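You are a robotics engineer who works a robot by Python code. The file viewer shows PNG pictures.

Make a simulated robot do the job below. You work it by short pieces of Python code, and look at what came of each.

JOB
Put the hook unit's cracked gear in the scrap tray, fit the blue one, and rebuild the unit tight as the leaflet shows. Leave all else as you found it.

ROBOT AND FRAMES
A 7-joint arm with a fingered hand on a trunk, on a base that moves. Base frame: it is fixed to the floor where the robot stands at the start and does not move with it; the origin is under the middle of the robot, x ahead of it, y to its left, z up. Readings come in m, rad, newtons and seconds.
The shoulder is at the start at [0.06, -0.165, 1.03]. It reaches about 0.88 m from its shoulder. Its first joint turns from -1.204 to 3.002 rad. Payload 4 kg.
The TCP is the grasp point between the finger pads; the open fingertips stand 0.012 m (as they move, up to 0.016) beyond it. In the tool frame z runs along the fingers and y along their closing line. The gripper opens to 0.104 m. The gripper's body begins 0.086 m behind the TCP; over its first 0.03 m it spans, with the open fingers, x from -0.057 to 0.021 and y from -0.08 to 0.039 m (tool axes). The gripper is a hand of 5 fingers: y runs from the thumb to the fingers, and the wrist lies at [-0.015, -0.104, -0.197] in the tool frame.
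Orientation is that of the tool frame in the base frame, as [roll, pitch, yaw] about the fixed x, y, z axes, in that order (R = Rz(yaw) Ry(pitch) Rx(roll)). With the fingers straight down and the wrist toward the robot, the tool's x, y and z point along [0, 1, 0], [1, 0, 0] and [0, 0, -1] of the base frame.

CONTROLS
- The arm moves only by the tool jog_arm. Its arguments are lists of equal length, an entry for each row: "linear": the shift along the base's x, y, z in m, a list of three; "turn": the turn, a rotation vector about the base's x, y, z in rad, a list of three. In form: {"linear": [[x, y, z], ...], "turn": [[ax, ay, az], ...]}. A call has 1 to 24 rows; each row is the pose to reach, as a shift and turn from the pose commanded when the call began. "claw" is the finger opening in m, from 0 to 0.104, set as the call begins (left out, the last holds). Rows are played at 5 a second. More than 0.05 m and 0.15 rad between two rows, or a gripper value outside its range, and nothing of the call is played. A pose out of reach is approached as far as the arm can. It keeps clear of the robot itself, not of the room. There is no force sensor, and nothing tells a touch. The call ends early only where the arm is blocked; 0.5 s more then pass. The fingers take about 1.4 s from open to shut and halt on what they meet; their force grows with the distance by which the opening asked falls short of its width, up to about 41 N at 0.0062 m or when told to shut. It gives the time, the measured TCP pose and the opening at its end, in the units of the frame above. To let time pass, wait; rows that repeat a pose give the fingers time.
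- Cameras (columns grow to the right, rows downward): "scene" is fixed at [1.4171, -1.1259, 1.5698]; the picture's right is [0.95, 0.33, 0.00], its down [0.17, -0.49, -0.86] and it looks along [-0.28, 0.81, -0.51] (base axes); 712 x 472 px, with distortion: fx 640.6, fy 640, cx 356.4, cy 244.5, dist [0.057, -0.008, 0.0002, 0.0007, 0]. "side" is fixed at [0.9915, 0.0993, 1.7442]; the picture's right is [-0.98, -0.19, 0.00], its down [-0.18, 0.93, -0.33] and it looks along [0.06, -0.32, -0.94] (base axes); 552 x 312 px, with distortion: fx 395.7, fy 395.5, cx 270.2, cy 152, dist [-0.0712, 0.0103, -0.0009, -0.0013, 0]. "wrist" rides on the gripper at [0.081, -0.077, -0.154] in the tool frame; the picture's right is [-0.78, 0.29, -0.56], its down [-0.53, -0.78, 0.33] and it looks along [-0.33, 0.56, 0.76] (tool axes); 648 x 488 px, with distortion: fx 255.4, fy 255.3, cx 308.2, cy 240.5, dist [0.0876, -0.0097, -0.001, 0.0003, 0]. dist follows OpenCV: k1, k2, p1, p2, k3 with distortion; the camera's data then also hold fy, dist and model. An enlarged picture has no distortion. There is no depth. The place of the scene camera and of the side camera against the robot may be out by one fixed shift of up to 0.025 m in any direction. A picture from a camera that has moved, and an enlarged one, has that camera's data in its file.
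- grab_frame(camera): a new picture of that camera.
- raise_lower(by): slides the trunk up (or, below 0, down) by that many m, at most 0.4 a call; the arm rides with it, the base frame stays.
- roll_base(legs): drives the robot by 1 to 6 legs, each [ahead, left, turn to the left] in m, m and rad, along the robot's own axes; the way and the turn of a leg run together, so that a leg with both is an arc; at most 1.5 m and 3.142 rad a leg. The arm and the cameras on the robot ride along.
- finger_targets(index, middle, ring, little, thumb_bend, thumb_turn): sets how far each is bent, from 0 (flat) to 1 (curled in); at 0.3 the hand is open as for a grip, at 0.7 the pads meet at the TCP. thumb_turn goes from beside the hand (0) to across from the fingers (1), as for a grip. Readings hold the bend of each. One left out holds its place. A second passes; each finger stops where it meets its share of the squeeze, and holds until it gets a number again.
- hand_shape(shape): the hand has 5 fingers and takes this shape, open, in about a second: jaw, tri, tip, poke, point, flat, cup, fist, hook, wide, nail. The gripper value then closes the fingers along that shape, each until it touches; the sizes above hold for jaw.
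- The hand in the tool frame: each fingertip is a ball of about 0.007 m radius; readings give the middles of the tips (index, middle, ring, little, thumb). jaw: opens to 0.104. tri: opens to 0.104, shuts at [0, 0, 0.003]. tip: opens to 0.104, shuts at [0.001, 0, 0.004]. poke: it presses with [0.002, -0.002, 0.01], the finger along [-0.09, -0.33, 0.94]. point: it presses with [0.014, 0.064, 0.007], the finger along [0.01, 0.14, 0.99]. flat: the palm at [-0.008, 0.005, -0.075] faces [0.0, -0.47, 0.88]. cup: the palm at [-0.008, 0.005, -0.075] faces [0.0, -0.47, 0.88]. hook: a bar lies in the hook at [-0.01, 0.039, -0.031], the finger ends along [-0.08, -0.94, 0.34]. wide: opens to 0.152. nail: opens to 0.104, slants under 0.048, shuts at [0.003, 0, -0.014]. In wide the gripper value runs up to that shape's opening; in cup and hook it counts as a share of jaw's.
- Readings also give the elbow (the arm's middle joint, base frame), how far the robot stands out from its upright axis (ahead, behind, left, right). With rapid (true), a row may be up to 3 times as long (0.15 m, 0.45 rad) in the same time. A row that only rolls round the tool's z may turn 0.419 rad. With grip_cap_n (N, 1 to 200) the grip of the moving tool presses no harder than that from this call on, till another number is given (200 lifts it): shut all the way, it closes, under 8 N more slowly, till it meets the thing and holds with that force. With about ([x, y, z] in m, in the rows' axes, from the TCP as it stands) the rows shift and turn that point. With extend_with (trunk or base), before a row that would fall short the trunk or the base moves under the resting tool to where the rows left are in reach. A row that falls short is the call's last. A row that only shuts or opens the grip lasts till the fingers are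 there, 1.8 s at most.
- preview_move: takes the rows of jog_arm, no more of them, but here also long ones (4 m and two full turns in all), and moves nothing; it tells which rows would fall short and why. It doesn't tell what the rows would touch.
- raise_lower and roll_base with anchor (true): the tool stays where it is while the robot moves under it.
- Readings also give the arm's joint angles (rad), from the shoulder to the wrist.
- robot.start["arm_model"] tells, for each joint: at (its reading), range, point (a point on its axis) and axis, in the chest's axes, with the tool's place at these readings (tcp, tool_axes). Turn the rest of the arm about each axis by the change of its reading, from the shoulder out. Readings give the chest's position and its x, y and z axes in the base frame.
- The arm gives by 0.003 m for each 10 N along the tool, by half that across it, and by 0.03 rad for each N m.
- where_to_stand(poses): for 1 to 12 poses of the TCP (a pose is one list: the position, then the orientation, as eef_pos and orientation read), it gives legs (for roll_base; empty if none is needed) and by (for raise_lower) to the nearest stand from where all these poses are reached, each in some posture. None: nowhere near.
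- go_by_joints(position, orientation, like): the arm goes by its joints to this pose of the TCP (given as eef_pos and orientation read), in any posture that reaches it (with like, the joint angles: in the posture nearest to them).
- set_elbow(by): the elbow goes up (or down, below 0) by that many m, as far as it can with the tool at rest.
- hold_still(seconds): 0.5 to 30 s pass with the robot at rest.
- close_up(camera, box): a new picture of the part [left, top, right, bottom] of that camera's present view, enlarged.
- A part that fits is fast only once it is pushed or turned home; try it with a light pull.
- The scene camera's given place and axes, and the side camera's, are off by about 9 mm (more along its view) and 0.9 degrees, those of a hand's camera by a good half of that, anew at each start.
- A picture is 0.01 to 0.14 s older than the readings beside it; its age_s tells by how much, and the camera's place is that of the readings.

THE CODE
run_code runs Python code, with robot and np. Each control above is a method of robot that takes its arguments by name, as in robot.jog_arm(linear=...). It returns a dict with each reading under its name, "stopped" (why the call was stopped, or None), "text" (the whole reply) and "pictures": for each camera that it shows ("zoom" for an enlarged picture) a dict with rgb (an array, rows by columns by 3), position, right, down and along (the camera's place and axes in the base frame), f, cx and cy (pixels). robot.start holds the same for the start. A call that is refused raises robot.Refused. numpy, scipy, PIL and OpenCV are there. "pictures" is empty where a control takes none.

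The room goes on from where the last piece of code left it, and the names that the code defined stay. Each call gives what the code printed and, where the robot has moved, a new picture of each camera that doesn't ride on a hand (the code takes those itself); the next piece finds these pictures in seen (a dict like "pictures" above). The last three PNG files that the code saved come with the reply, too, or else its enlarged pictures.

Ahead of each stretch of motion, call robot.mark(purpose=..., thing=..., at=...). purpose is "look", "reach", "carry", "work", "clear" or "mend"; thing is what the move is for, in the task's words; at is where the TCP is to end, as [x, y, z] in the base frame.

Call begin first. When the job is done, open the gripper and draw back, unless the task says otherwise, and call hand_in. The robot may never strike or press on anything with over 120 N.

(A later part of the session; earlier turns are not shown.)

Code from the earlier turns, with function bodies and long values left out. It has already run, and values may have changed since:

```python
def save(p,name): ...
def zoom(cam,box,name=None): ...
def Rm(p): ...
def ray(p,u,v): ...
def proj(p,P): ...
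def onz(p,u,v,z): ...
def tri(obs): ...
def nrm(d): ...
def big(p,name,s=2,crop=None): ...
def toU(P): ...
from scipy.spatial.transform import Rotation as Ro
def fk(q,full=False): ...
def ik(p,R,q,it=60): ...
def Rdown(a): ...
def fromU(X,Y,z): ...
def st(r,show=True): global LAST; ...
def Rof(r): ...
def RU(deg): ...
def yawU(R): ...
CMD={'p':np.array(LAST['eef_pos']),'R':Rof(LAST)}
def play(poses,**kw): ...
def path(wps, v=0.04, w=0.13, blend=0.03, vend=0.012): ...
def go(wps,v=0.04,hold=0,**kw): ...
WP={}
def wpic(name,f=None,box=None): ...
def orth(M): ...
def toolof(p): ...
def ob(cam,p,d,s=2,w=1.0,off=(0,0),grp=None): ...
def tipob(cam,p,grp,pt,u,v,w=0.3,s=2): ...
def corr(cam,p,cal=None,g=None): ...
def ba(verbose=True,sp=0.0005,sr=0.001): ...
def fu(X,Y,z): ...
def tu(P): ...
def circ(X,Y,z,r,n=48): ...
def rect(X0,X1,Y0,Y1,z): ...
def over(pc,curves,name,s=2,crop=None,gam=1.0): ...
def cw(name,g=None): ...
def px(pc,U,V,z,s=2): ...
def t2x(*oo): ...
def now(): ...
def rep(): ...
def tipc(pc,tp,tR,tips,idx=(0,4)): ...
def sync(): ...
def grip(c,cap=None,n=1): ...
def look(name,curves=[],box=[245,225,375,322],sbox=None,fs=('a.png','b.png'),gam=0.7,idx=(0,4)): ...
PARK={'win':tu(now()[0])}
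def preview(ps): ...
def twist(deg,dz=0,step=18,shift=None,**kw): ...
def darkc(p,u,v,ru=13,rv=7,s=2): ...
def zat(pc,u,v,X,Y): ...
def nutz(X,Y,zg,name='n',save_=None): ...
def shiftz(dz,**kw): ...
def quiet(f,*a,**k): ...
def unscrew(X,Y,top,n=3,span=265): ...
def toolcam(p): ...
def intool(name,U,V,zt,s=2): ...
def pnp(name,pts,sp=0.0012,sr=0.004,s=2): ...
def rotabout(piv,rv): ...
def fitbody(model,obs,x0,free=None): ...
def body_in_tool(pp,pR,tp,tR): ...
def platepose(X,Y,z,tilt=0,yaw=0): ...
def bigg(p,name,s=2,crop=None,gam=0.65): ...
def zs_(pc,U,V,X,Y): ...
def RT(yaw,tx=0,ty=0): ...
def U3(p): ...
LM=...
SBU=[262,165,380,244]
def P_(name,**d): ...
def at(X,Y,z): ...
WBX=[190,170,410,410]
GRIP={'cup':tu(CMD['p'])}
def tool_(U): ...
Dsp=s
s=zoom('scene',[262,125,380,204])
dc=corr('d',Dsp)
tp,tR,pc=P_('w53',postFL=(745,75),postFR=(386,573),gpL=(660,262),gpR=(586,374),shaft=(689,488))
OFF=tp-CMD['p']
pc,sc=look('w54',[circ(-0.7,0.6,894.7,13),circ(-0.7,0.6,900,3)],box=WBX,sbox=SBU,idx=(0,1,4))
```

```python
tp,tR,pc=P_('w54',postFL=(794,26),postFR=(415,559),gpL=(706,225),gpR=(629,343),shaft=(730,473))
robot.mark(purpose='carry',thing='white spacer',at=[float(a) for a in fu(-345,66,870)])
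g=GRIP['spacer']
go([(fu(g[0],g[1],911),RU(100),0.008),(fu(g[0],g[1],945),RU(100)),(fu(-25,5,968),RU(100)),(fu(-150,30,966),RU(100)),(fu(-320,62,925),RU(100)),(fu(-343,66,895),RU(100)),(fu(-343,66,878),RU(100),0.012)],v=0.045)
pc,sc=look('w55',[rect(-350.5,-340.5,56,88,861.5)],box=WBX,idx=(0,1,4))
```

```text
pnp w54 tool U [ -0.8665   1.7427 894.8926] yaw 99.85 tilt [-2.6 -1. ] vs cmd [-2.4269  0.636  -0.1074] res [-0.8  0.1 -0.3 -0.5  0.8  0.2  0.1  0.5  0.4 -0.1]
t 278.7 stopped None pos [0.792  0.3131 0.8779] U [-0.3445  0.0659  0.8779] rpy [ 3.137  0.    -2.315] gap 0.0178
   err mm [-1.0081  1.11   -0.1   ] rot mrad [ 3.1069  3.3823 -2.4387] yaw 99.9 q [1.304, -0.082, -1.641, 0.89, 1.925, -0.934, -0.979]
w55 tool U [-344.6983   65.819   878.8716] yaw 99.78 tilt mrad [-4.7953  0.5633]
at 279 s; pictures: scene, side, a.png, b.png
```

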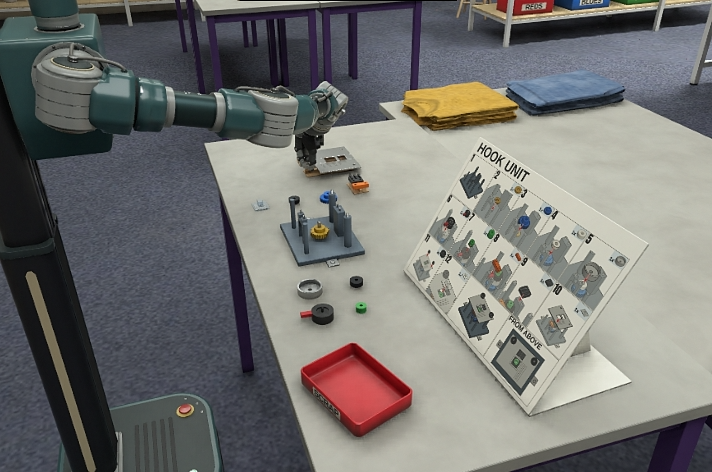

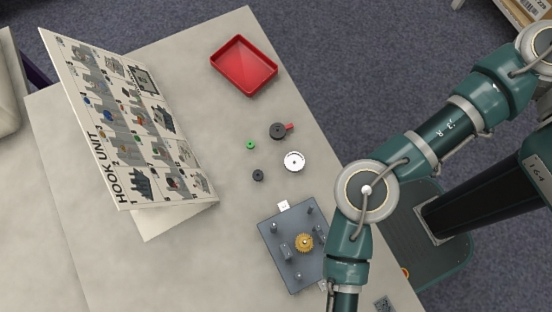

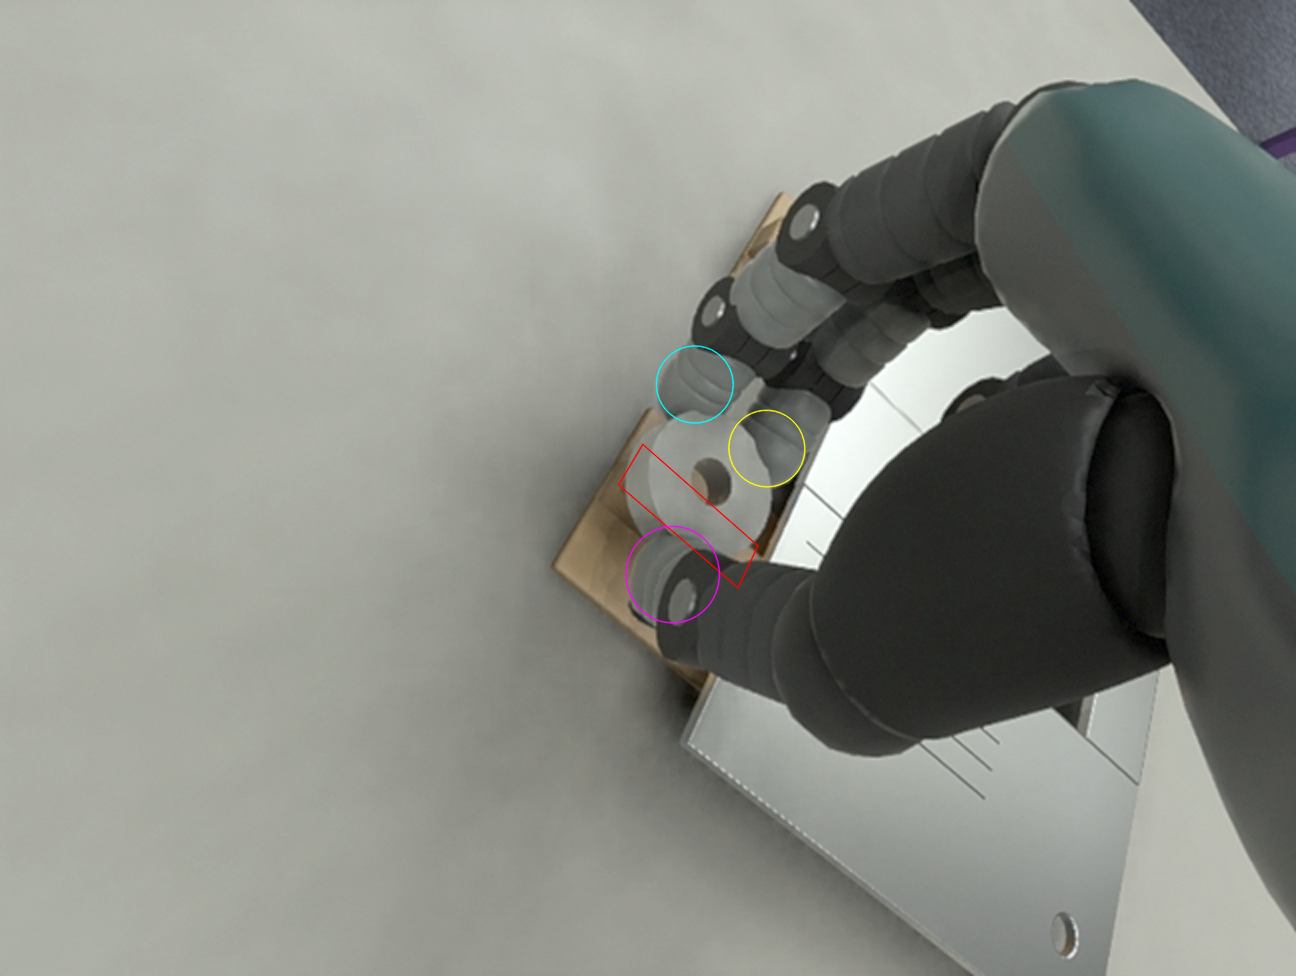

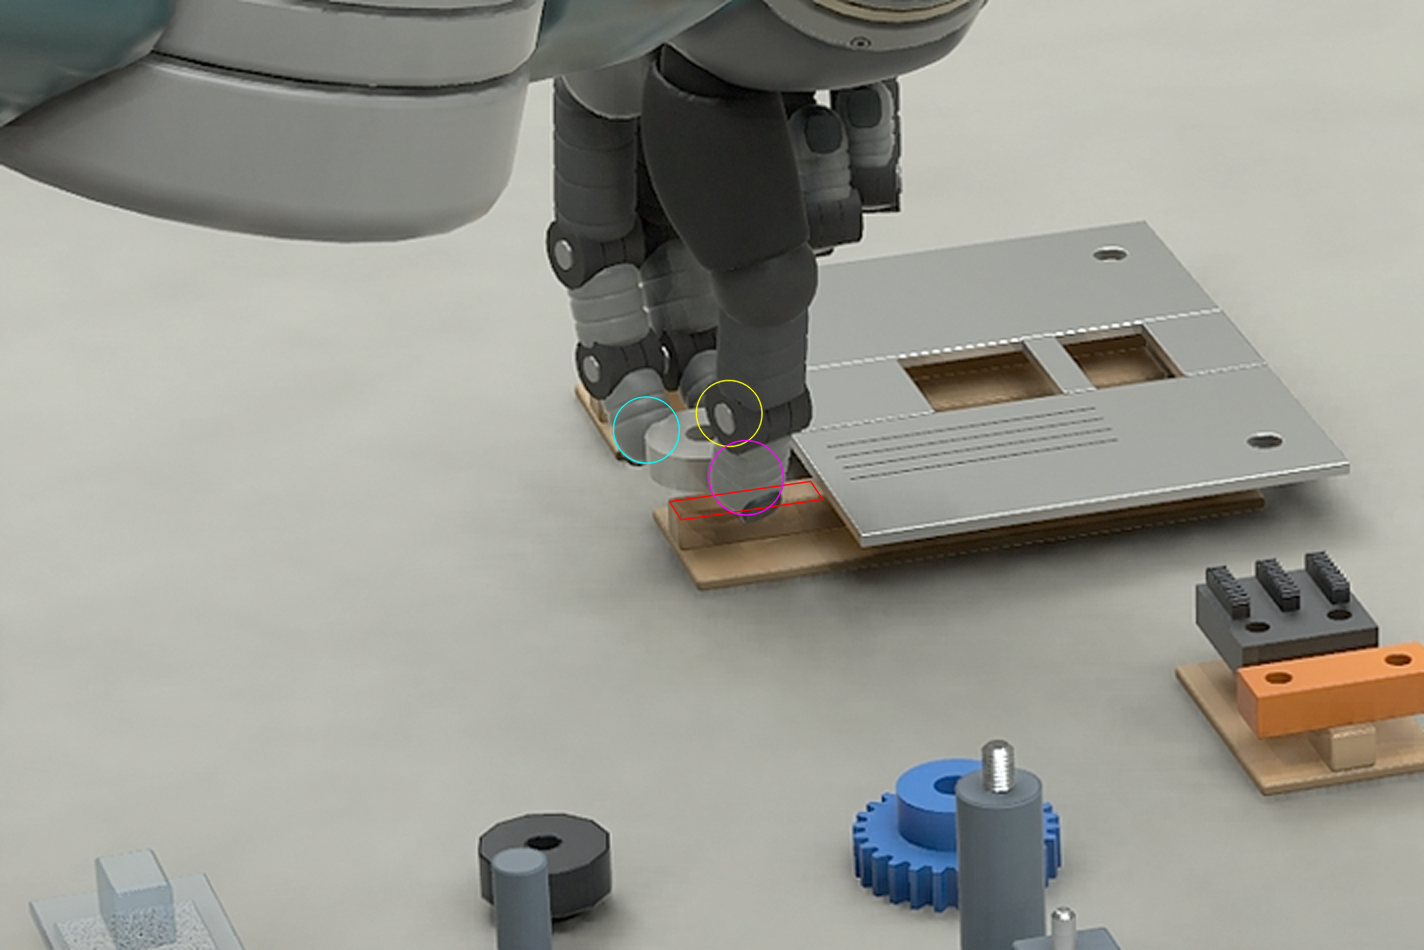

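```python
pc=cw('w55');tp,tR=toolof(WP['w55']);zt=tu(tp)[2]
a=px(pc,553,567,852.7+zt-878);b=px(pc,648,408,852.7+zt-878);c=px(pc,711,481,zt-0.3);d=px(pc,689,742,864.5+zt-878)
print(a,b,c,d)
dX=(a[0]+b[0])/2-c[0];dY=(a[1]+b[1])/2+12.5-c[1];print(dX,dY)
assert abs(dX)<4 and abs(dY)<4
go([(fu(-343+dX,66+dY,873),RU(100)),(fu(-343+dX,66+dY,869.6),RU(100),0.004)],v=0.01)
PARK['spacer']=tu(CMD['p'])
pc,sc=look('w56',[],box=WBX,idx=(0,1,4))
```

```text
[-323.292    56.2693  853.5716] [-362.4655   55.9421  853.5716] [-343.936    64.5662  878.5716] [-309.5064   90.2714  865.3716]
1.0572131844495516 4.039497296051408
Traceback (most recent call last):
  File "code82", line 5, in <module>
    assert abs(dX)<4 and abs(dY)<4
           ^^^^^^^^^^^^^^^^^^^^^^^
AssertionError
at 279 s; pictures: none, as the robot has not moved
```

```python
dY=3.0
go([(fu(-343+dX,66+dY,873),RU(100)),(fu(-343+dX,66+dY,869.6),RU(100),0.004)],v=0.01)
PARK['spacer']=tu(CMD['p'])
pc,sc=look('w56',[],box=WBX,idx=(0,1,4))
```

```text
t 279.7 stopped None pos [0.7956 0.3148 0.8684] U [-0.3437  0.0698  0.8684] rpy [ 3.137  0.    -2.315] gap 0.0157
   err mm [-0.4318  1.8225 -1.2   ] rot mrad [ 3.1069  3.3823 -2.4387] yaw 99.9 q [1.285, -0.094, -1.634, 0.852, 1.925, -0.939, -1.012]
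w56 tool U [-344.7309   68.5719  870.4054] yaw 99.98 tilt mrad [-4.0812  0.5311]
at 280 s; pictures: scene, side, a.png, b.png
```

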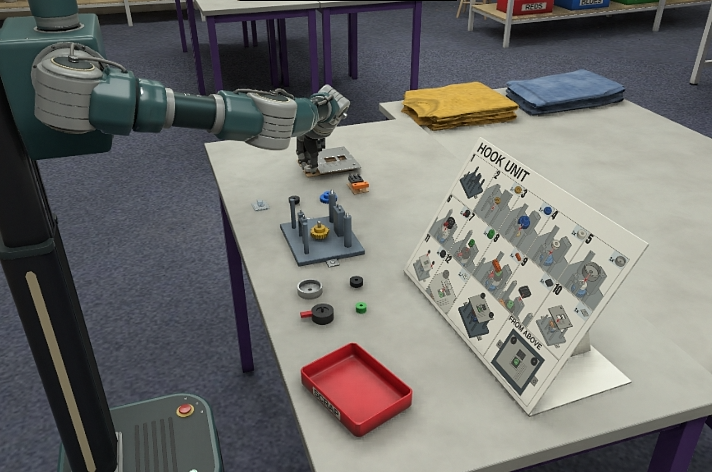

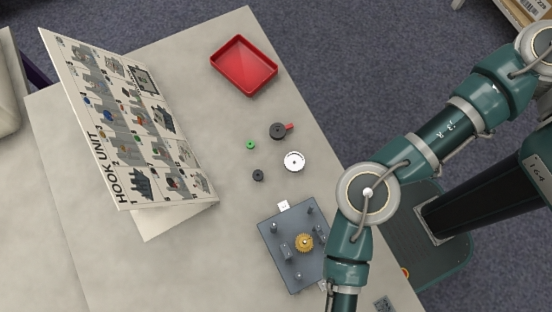

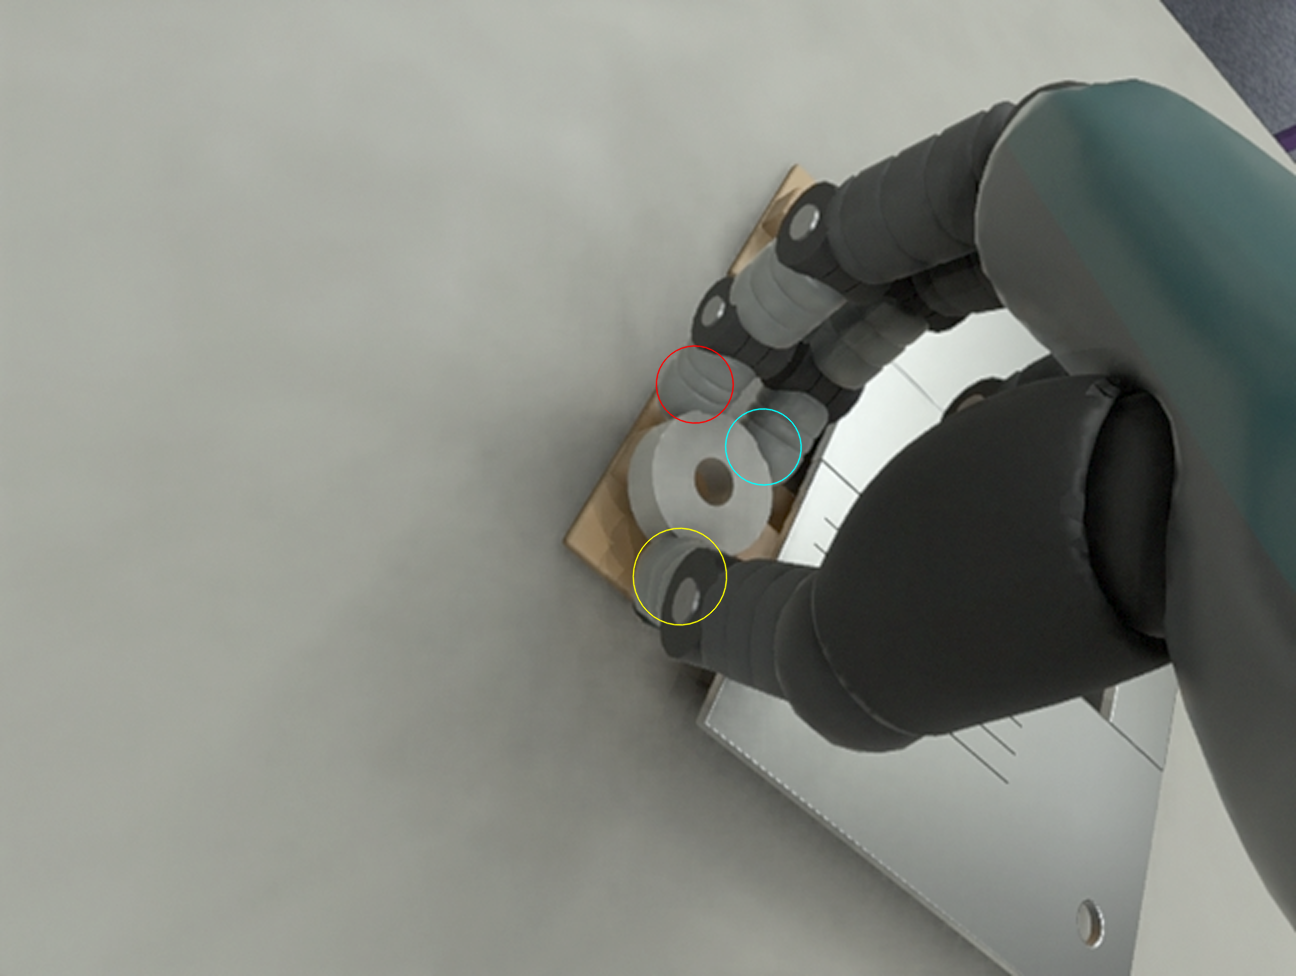

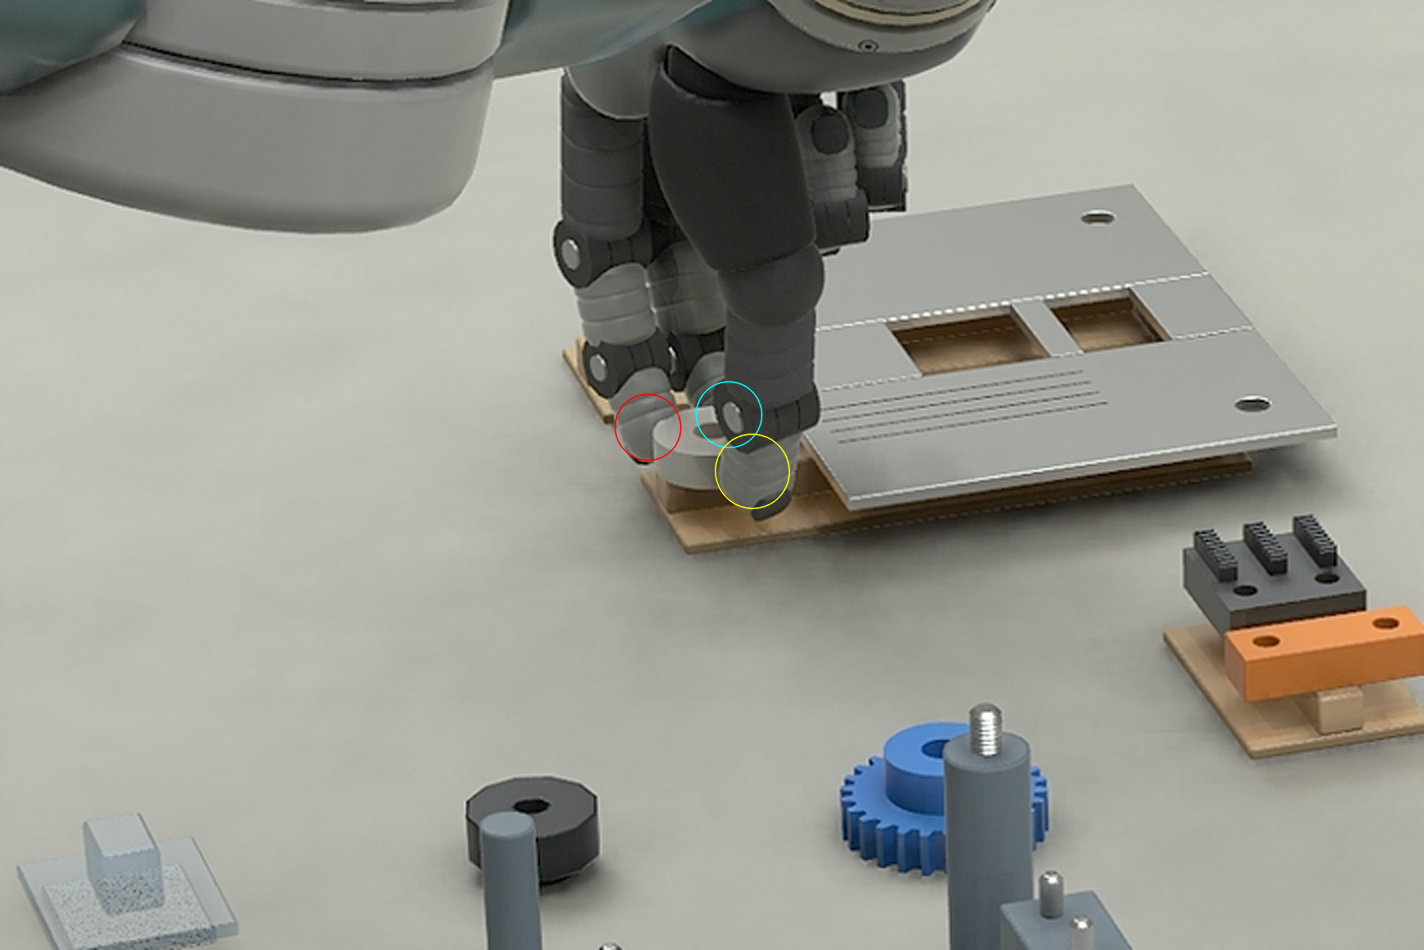

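```python
q=toolcam(WP['w54'])
d=ray(q,(977+.5)/2-.5,(380+.5)/2-.5)
for x in (-15,-18,-21):
    t=(x/1000-q['position'][0])/d[0];print(x,(q['position']+t*d)*1000)
for k in WP:
    if k.endswith('s') or k=='n': continue
    try: print(k,np.round(tu(toolof(WP[k])[0])),round(yawU(toolof(WP[k])[1])),np.round(WP[k]['tips'][1:4].ravel()*1000), (k+'s') in WP)
    except Exception as e: pass
```

```text
-15 [-15.      17.7083 -43.303 ]
-18 [-18.      20.6216 -40.072 ]
-21 [-21.     23.535 -36.841]
w1a [-292. -219. 1262.] 0 [-11.  59.   5. -28.  59.   0. -43.  57. -19.] False
w1b [-292. -219. 1262.] 0 [-11.  59.   5. -28.  59.   0. -43.  57. -19.] False
w2 [ -91.  -46. 1060.] 0 [ -9.  -4. -47. -25.  -7. -55. -36.  -7. -62.] False
w2a [ -91.  -46. 1060.] 0 [ -9.  -4. -47. -25.  -7. -55. -36.  -7. -62.] False
w2b [ -91.  -46. 1060.] 0 [ -9.  -4. -47. -25.  -7. -55. -36.  -7. -62.] False
w2c [ -91.  -46. 1060.] 0 [ -9.  -4. -47. -25.  -7. -55. -36.  -7. -62.] False
w3a [  1.  -4. 975.] 0 [ -9.  -4. -47. -25.  -7. -55. -37.  -8. -61.] False
w4 [  1.  -3. 952.] 0 [-10.  -4. -52. -25.  -7. -60. -36.  -7. -66.] True
w5 [-193.  -89.  892.] 0 [ -8.  -3. -57. -25.  -4. -66. -37.  -5. -72.] True
w6 [-195.  -90.  870.] 0 [ -7.  -3. -48. -25.  -8. -57. -36.  -9. -65.] True
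w7 [-54.  45. 967.] -90 [-10.  27.   3. -26.  -7. -56. -36.  -7. -62.] True
w8 [-57.  46. 951.] -90 [ -9.  17.   3. -25.  -7. -61. -34.  -6. -67.] True
w9 [-58.  46. 953.] 0 [ -8.  16.   4. -25.  -4. -65. -37.  -4. -71.] True
w10 [-53.  45. 951.] -185 [ -8.  17.   3. -25.  -4. -65. -37.  -4. -71.] True
w11 [-55.  46. 951.] -186 [ -9.  16.   4. -25.  -5. -66. -37.  -6. -70.] True
w12 [-54.  45. 954.] -185 [ -9.  16.   4. -25.  -4. -65. -37.  -5. -71.] True
w13 [-193.  -10.  868.] 30 [ -9.  16.   4. -25.  -4. -65. -37.  -5. -71.] True
w14 [-192.  -10.  863.] 30 [ -7.  28.   4. -25.  -7. -57. -36.  -8. -61.] False
w15 [ 55.  47. 963.] -90 [ -7.  28.   4. -25.  -7. -56. -36.  -8. -61.] True
w16 [ 56.  44. 951.] -185 [ -8.  13.   4. -24.  -4. -66. -37.  -6. -71.] True
w17 [ 55.  44. 955.] -185 [ -9.  14.   3. -26.  -4. -66. -36.  -6. -70.] True
w18 [188.  18. 863.] 45 [ -9.  28.   4. -25.  -7. -56. -37.  -8. -63.] True
w19 [ -3.   3. 953.] 0 [-11.  70.  -3. -26.  72.  -6. -42.  68. -27.] True
w20 [  3.   3. 936.] 0 [-11.  61.   3. -27.  60.  -1. -43.  56. -19.] True
w21 [  1.  -2. 948.] 0 [-10.  55.   3. -27.  55.   1. -43.  56. -19.] True
w22 [  3.   3. 946.] 0 [-11.  70.  -2. -27.  70.  -6. -43.  66. -27.] True
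w23 [  0.   4. 931.] 0 [-11.  60.   3. -28.  60.  -1. -43.  54. -19.] True
w24 [  1.   4. 935.] 0 [-11.  60.   3. -28.  61.  -1. -43.  54. -19.] True
w25 [  1.   5. 942.] 0 [-11.  60.   3. -28.  61.  -1. -43.  54. -19.] True
w26 [  0.   4. 934.] 0 [-11.  60.   3. -28.  60.  -0. -43.  54. -19.] True
w27 [ -8.   1. 929.] 8 [-11.  54.   2. -28.  54.  -2. -43.  68. -27.] True
w28 [ -9.   2. 944.] 8 [-11.  54.   2. -30.  54.  -0. -43.  68. -27.] True
w29 [ -9.   3. 950.] 8 [-11.  54.   2. -30.  54.  -0. -43.  68. -27.] True
w30 [-391.  139.  871.] 9 [-11.  54.   2. -30.  54.  -0. -43.  68. -27.] True
w31 [-391.  139.  861.] 9 [-11.  73.  -0. -30.  71.  -5. -44.  68. -27.] True
w32 [ -1.  31. 950.] 90 [-10.  30.   3. -26.  -7. -55. -36.  -8. -62.] True
w33 [  1.  34. 932.] 90 [ -9.  21.   4. -25.  -7. -58. -36.  -8. -64.] True
w34 [-233.  160.  877.] 0 [ -9.  21.   4. -25.  -5. -66. -37.  -6. -70.] True
w35 [-232.  160.  869.] 0 [-10.  29.   4. -25.  -6. -57. -37.  -8. -62.] True
w36 [ -0. -39. 946.] 90 [ -8.  -4. -48. -25.  -7. -55. -36.  -8. -63.] True
w37 [ -0. -37. 930.] 90 [ -9.  -3. -53. -25.  -7. -61. -36.  -8. -66.] True
w38 [-202.  159.  879.] 0 [ -9.  -1. -59. -25.  -4. -66. -37.  -5. -70.] True
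w39 [-199.  161.  871.] 0 [ -9.  -3. -48. -25.  -7. -55. -36.  -8. -62.] True
w40 [  1.  -0. 946.] 90 [ -9.  24.   2. -25.  -7. -55. -36.  -8. -63.] True
w41 [  0.  -1. 932.] 90 [ -9.  13.   4. -25.  -7. -55. -36.  -8. -63.] True
w42 [  2.  -1. 951.] 90 [ -9.  13.   4. -25.  -6. -65. -37.  -6. -70.] True
w43 [263.   2. 865.] 90 [ -9.  26.   5. -25.  -6. -56. -36.  -9. -61.] True
w44 [  1.  -1. 936.] 90 [ -9.  34.   4. -25.  -7. -55. -36.  -9. -61.] True
w45 [  0.  -1. 921.] 90 [ -9.  24.   4. -24.  -8. -61. -36.  -9. -67.] True
w46 [  1.  -2. 929.] 90 [ -8.  24.   4. -25.  -5. -65. -36.  -6. -70.] True
w47 [263. -72. 884.] 90 [ -8.  24.   4. -26.  -5. -65. -36.  -5. -71.] True
w48 [263. -71. 867.] 90 [ -9.  35.   3. -25.  -7. -56. -37.  -7. -63.] False
w49 [  2.  -3. 925.] 90 [-10.  38.   3. -25.  -7. -54. -36.  -8. -62.] True
w50 [ -1.  -3. 908.] 90 [ -9.  27.   4. -25.  -7. -56. -36.  -9. -63.] True
w51 [ -1.  -1. 962.] 90 [ -9.  27.   4. -25.  -4. -66. -36.  -6. -71.] True
w52 [176. -71. 863.] 90 [ -9.  27.   4. -25.  -4. -66. -36.  -6. -71.] True
w53 [  2.  -1. 913.] 100 [ -9.  26.   4. -26.  -7. -55. -36.  -8. -60.] True
w54 [ -0.  -0. 896.] 100 [ -9.  14.   4. -25.  -6. -58. -36.  -8. -64.] True
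w55 [-345.   66.  879.] 100 [ -9.  13.   2. -26.  -5. -66. -38.  -6. -70.] True
w56 [-345.   69.  870.] 100 [ -9.  13.   4. -26.  -5. -66. -38.  -6. -70.] True
at 280 s; pictures: none, as the robot has not moved
```

```python
tp,tR=toolof(WP['w35']);sc=corr('s',WP['w35s'])
def T(x,y,z): return tp+tR@np.array([x,y,z])/1000
cs=[np.array([T(-45,-20,z),T(-45,40,z)]) for z in (-30,-40,-50)]+[np.array([T(-45,y,-25),T(-45,y,-70)]) for y in (0,10,20)]
over(sc,cs,'a.png',gam=0.6)
tp,tR=toolof(WP['w54']);sc=corr('s',WP['w54s'])
cs=[np.array([T(-18,20.6,-40),T(-33,20.6,-40)]),np.array([T(-18,20.6,-32),T(-33,20.6,-32)])]
over(sc,cs,'b.png',gam=0.6)
```

```text
at 280 s; pictures: a.png, b.png
```

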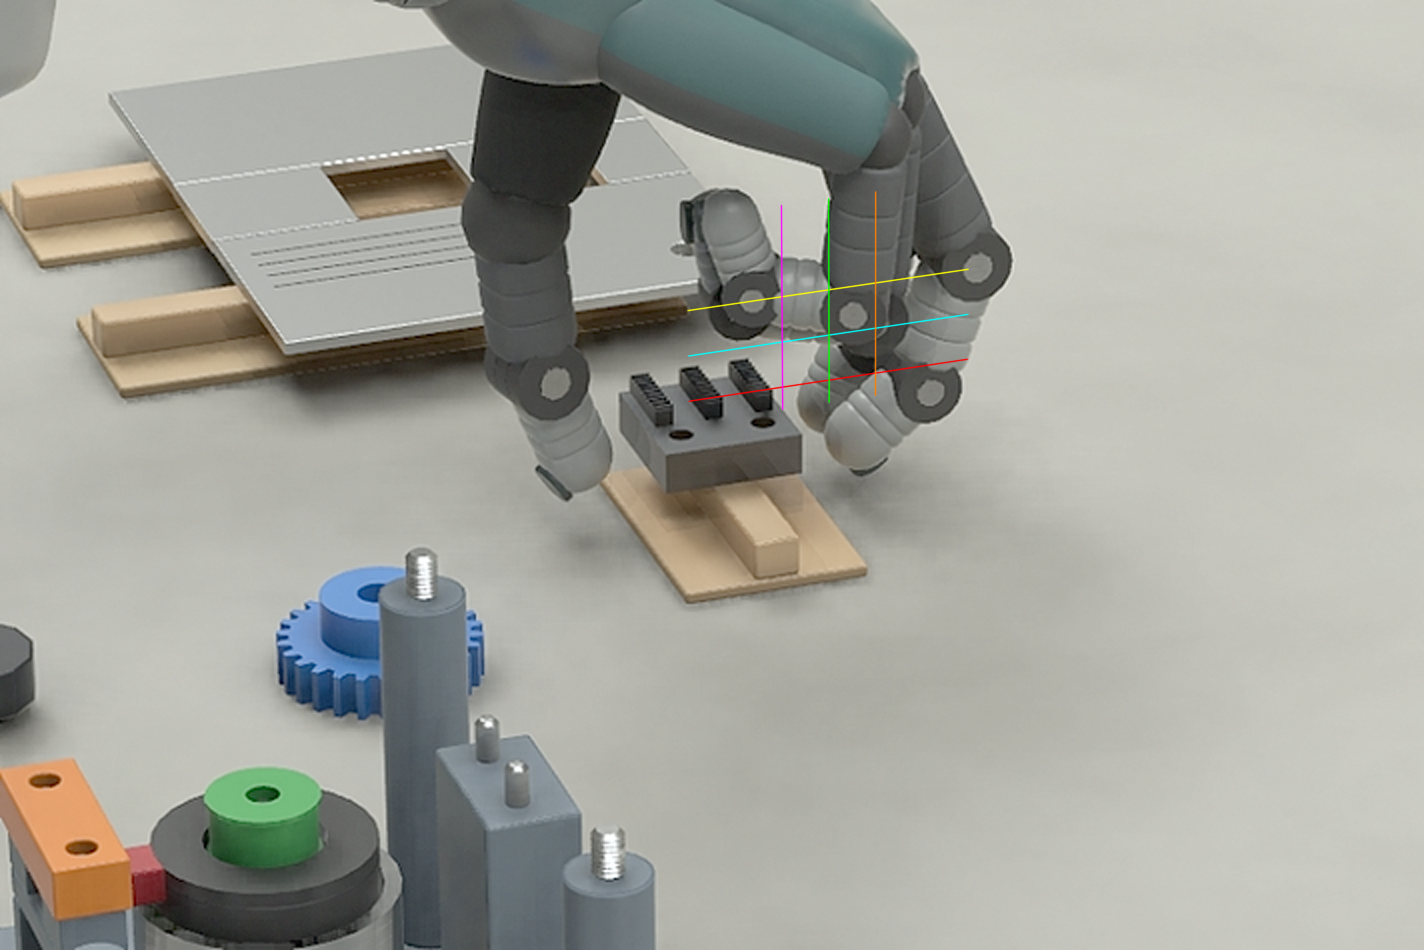

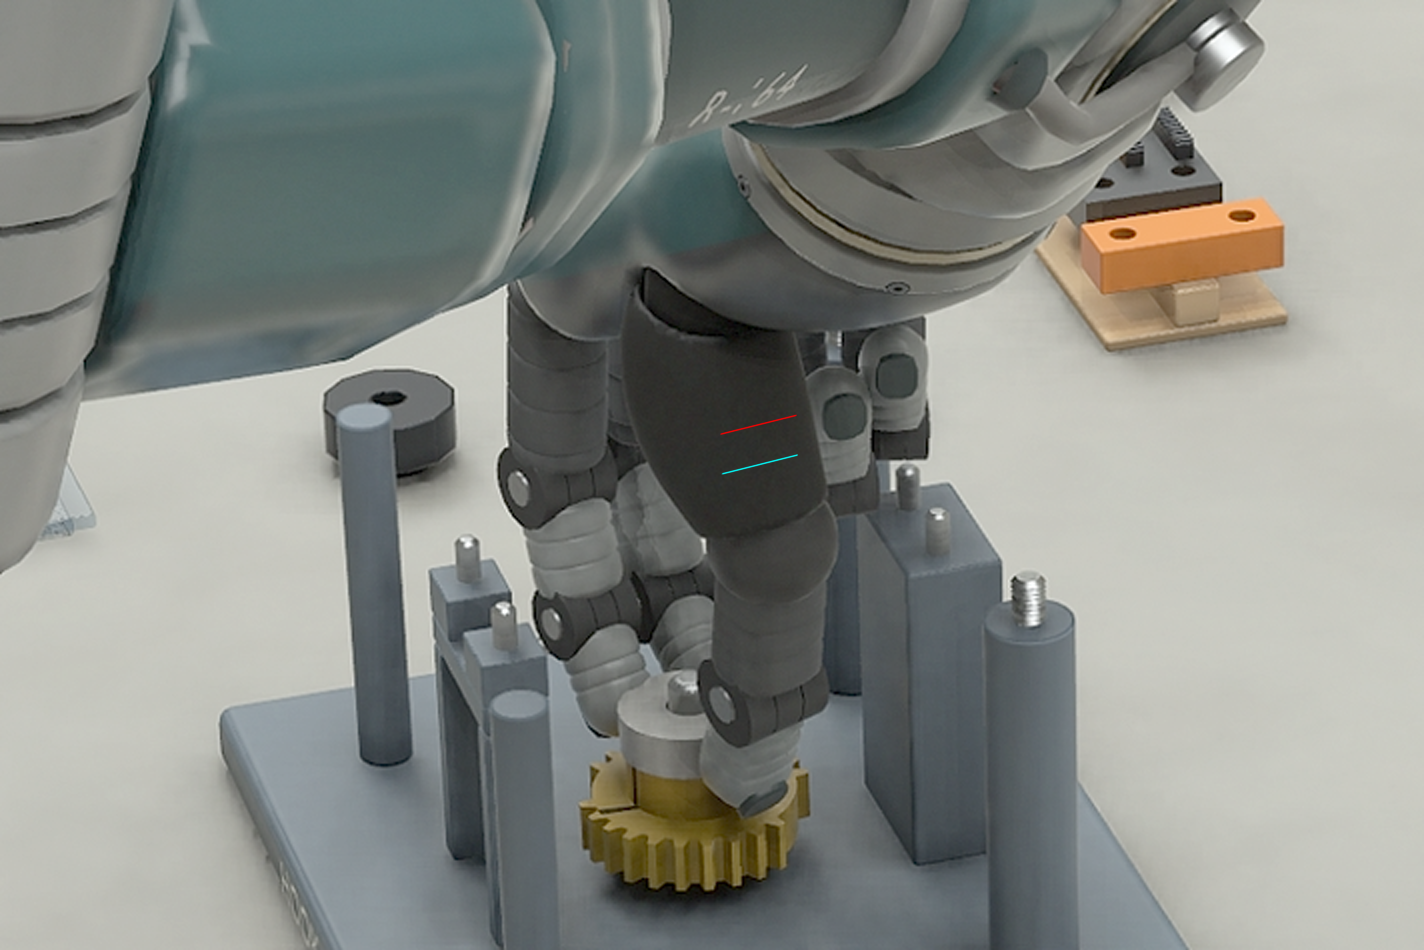

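```python
def RG(yaw,t=3): return RU(yaw)@Ro.from_rotvec([0,-np.radians(t),0]).as_matrix()
robot.mark(purpose='clear',thing='white spacer',at=[float(a) for a in fu(-342,69,895)])
grip(0.036)
g=PARK['spacer']
robot.mark(purpose='reach',thing='cracked gear',at=[float(a) for a in fu(0,0,889)])
go([(fu(g[0],g[1],890),RU(100),0.02),(fu(-310,60,930),RU(100)),(fu(-150,28,966),RG(101,1.5)),(fu(-25,5,966),RG(102)),(fu(2.0,0.2,945),RG(102)),(fu(2.0,0.2,903),RG(102),0.02)],v=0.045)
pc,sc=look('w57',[circ(-0.7,0.6,886.8,11.5),circ(-0.7,0.6,900,3)],box=WBX,sbox=SBU,idx=(0,1,4))
s=zoom('scene',[262,125,380,204]);bigg(s,'c.png')
```

```text
t 281.4 stopped None pos [0.7964 0.3133 0.8694] U [-0.342   0.0695  0.8694] rpy [ 3.137 -0.001 -2.315] gap 0.0339
   err mm [ 0.3682  0.3225 -0.2   ] rot mrad [ 2.3704  4.0588 -2.441 ] yaw 99.9 q [1.283, -0.096, -1.634, 0.848, 1.925, -0.939, -1.014]
   tips [  7.8  24.9   4.4  -8.9  25.8   4.1 -25.2  -6.7 -55.8 -36.1  -7.7 -63.   -0.1 -26.1   3.7]
t 285.3 stopped None pos [0.9496 0.0006 0.9033] U [-0.0006  0.0007  0.9033] rpy [-3.141  0.047 -2.286] gap 0.0339
   err mm [-1.2282  2.3734  0.3   ] rot mrad [-4.4474  3.0495 -8.3747] yaw 101.5 q [1.342, 0.911, -1.653, 1.709, 1.988, -0.981, -1.225]
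w57 tool U [ -0.4491  -0.4543 903.0926] yaw 101.73 tilt mrad [-10.8906  47.2774]
at 285 s; pictures: scene, side, a.png, b.png, c.png
```

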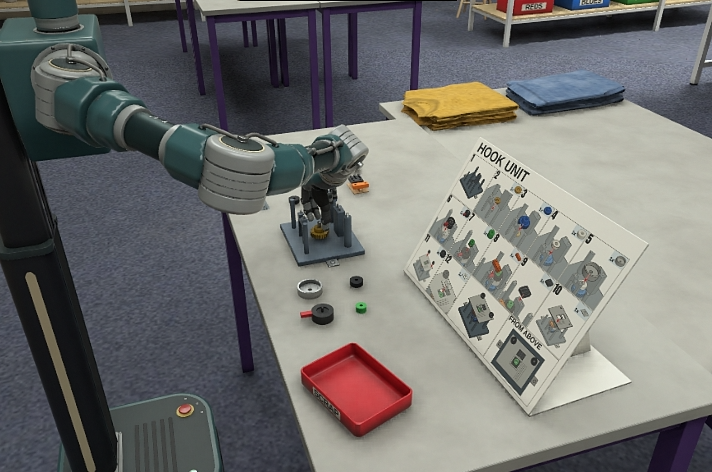

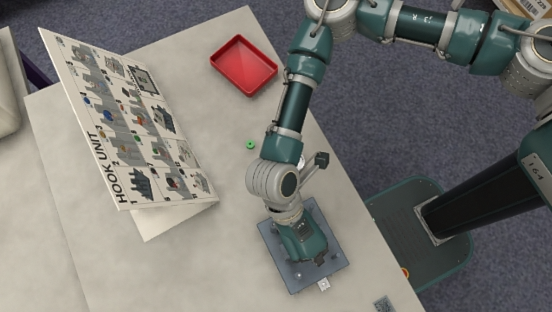

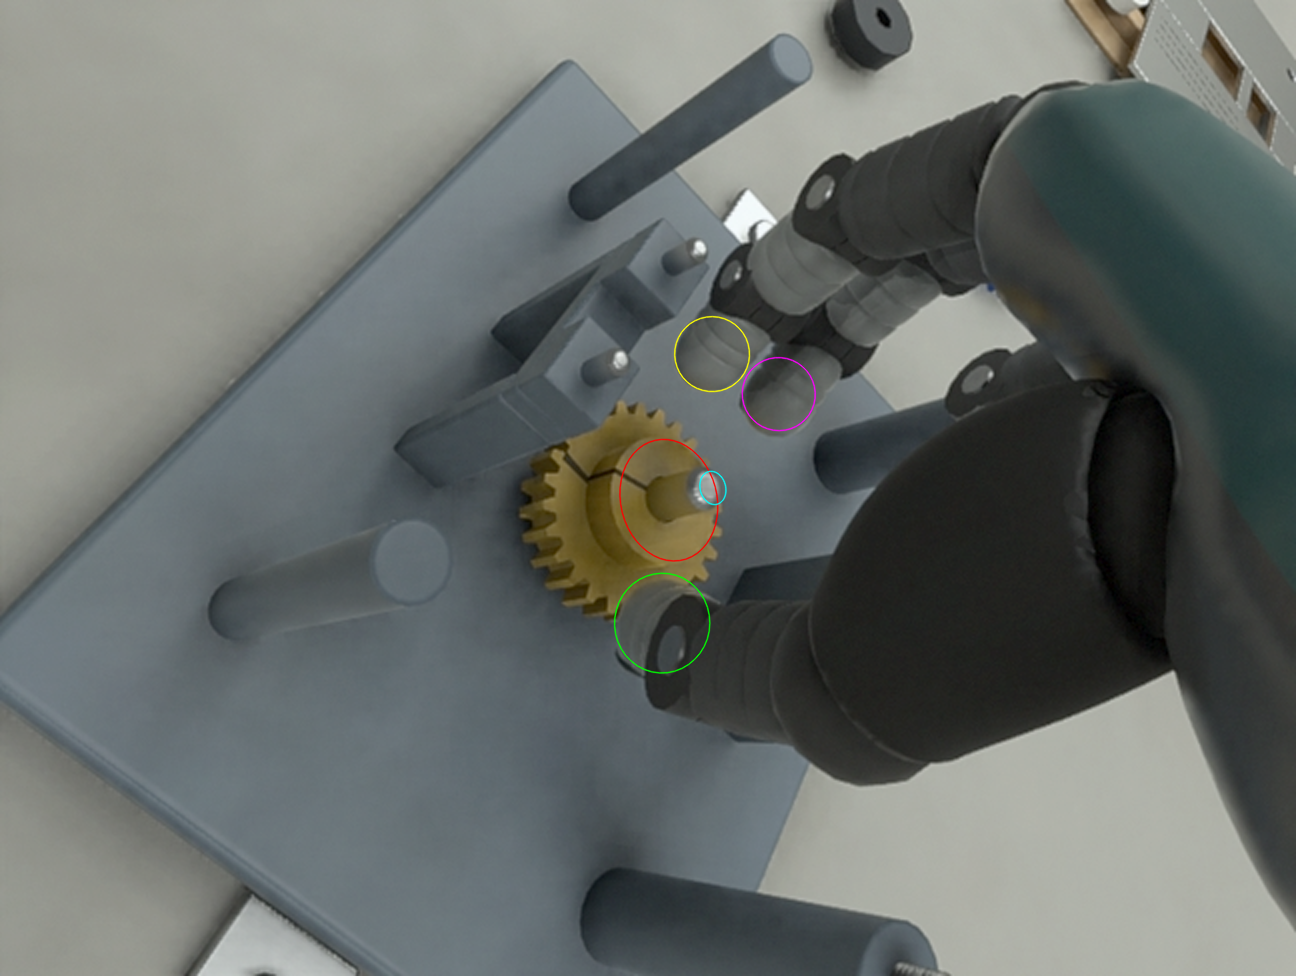

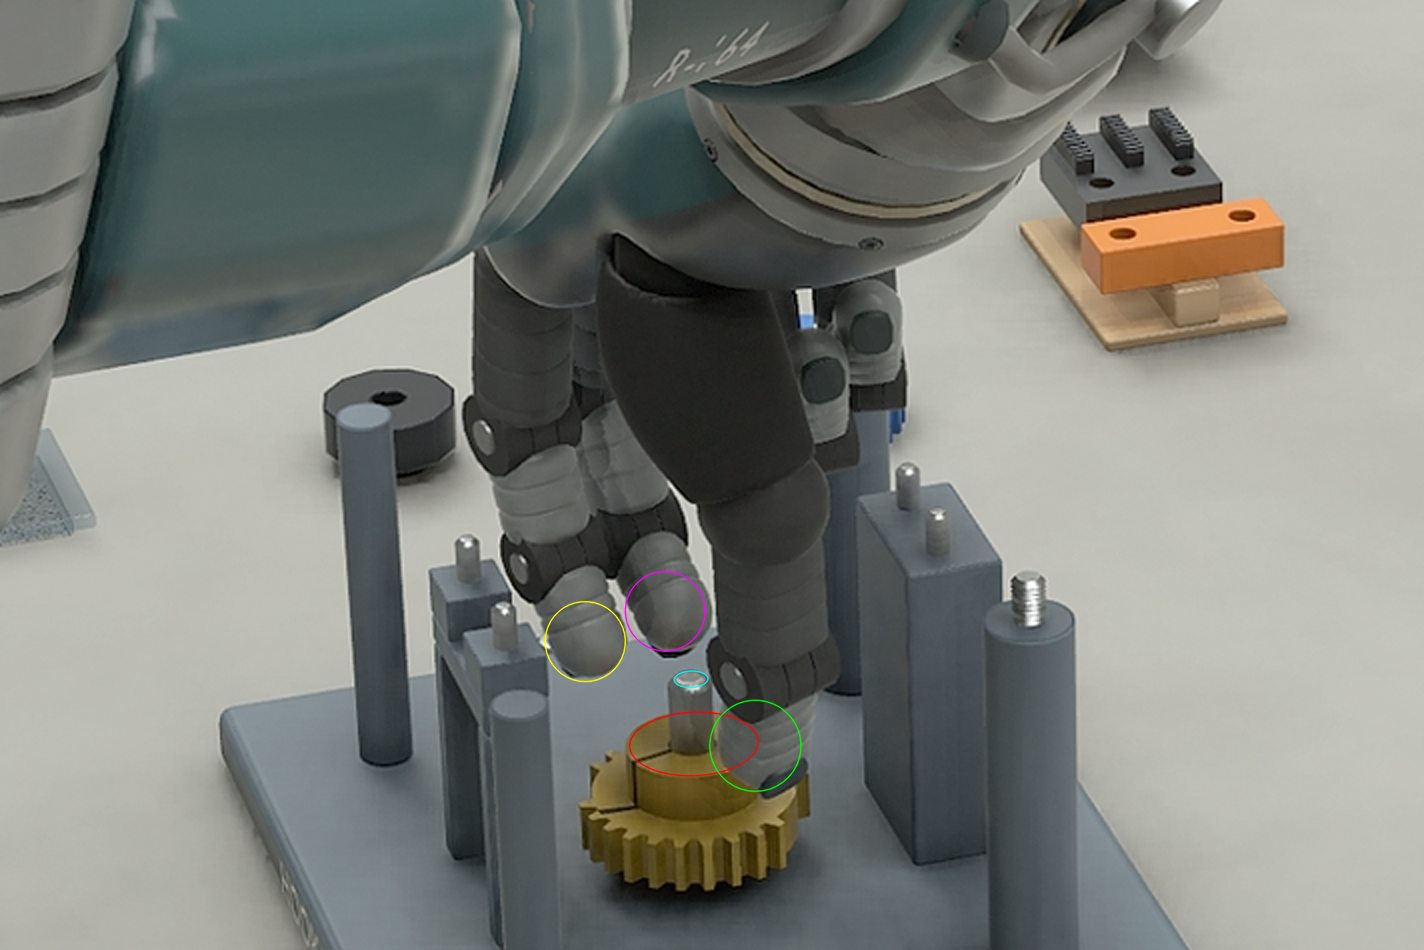

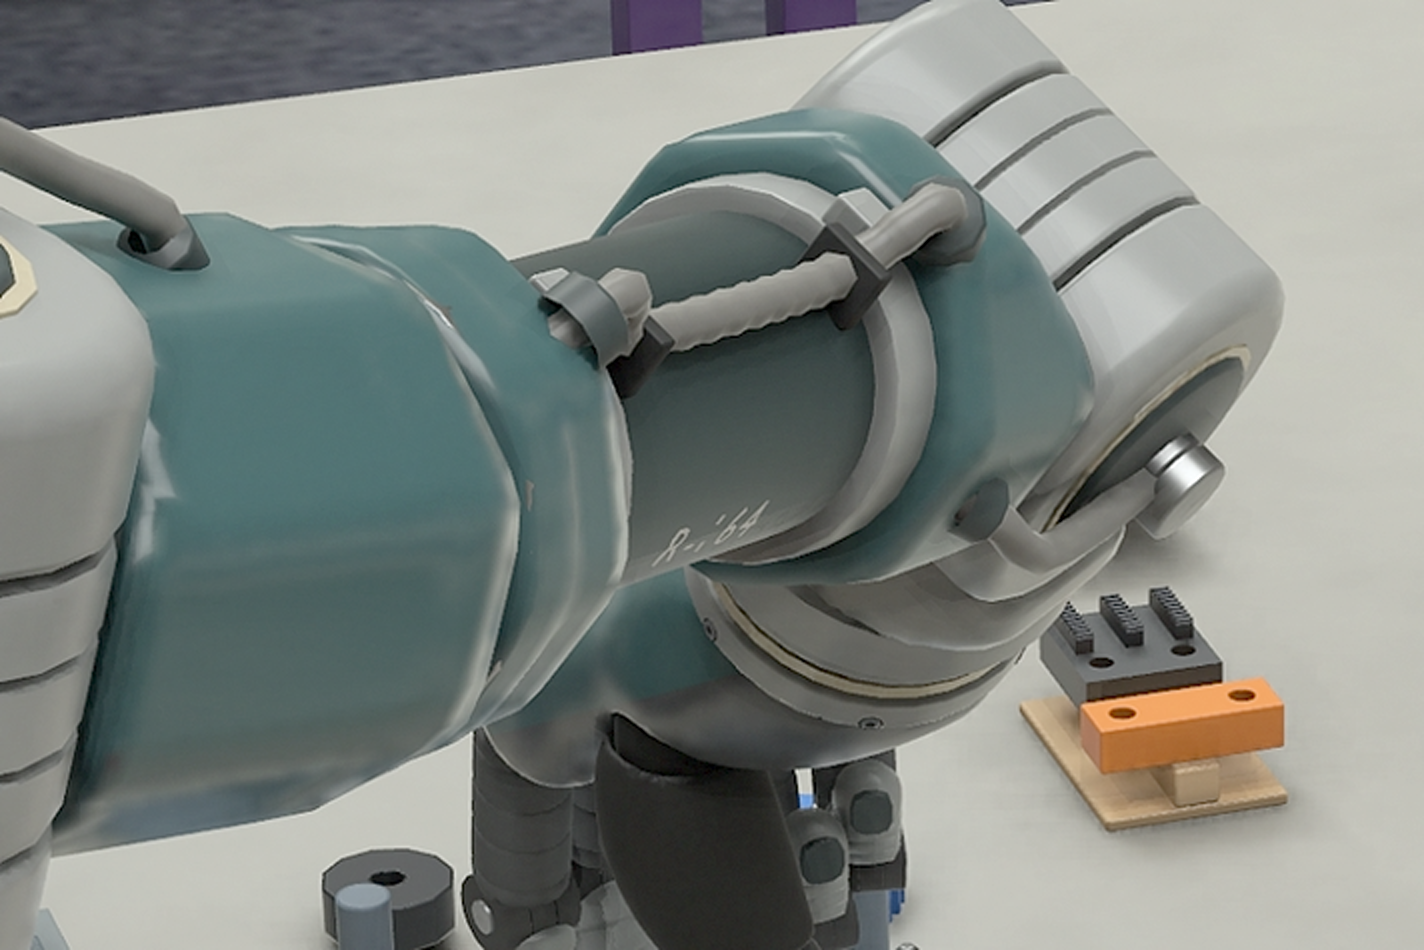

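```python
tp,tR,pc=P_('w57',postFL=(790,60),postFR=(410,562),gpL=(696,248),gpR=(619,359),shaft=(709,488))
OFF=tp-CMD['p'];OFF[2]=0
go([(at(-0.2,0.3,888.7),RG(102))],v=0.008)
grip(0.0,cap=7)
GRIP['gear']=tu(CMD['p'])
pc,sc=look('w58',[circ(-0.7,0.6,886.8,12),circ(-0.7,0.6,900,3)],box=WBX,sbox=SBU,idx=(0,1,4))
```

```text
pnp w57 tool U [ -1.2814   0.56   902.9074] yaw 101.64 tilt [-11.   45.8] vs cmd [-3.2814  0.36   -0.0926] res [-0.6 -0.4 -0.4 -0.7  1.5  0.5  0.4  1.1 -0.8 -0.5]
t 286.0 stopped None pos [ 0.9503 -0.0015  0.8876] U [ 0.0015 -0.0001  0.8876] rpy [-3.141  0.049 -2.286] gap 0.0339
   err mm [-0.9802  1.2896 -1.1   ] rot mrad [-2.932   1.7442 -8.3753] yaw 101.5 q [1.311, 0.906, -1.655, 1.691, 1.979, -0.963, -1.246]
t 287.0 stopped None pos [ 0.9509 -0.0001  0.8887] U [0.0007 0.0013 0.8887] rpy [ 3.141  0.049 -2.286] gap 0.0228
   err mm [-0.3802  2.6896  0.    ] rot mrad [-2.1595  2.6412 -8.3153] yaw 101.5 q [1.312, 0.906, -1.653, 1.691, 1.981, -0.965, -1.248]
   tips [  9.4  18.7   4.1  -9.   18.7   4.5 -25.5  -7.3 -54.8 -37.1  -7.8 -62.4  -0.1 -17.8   3.2]
w58 tool U [ -0.4286  -2.5836 887.807 ] yaw 101.76 tilt mrad [-11.1761  45.7159]
at 287 s; pictures: scene, side, a.png, b.png
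```

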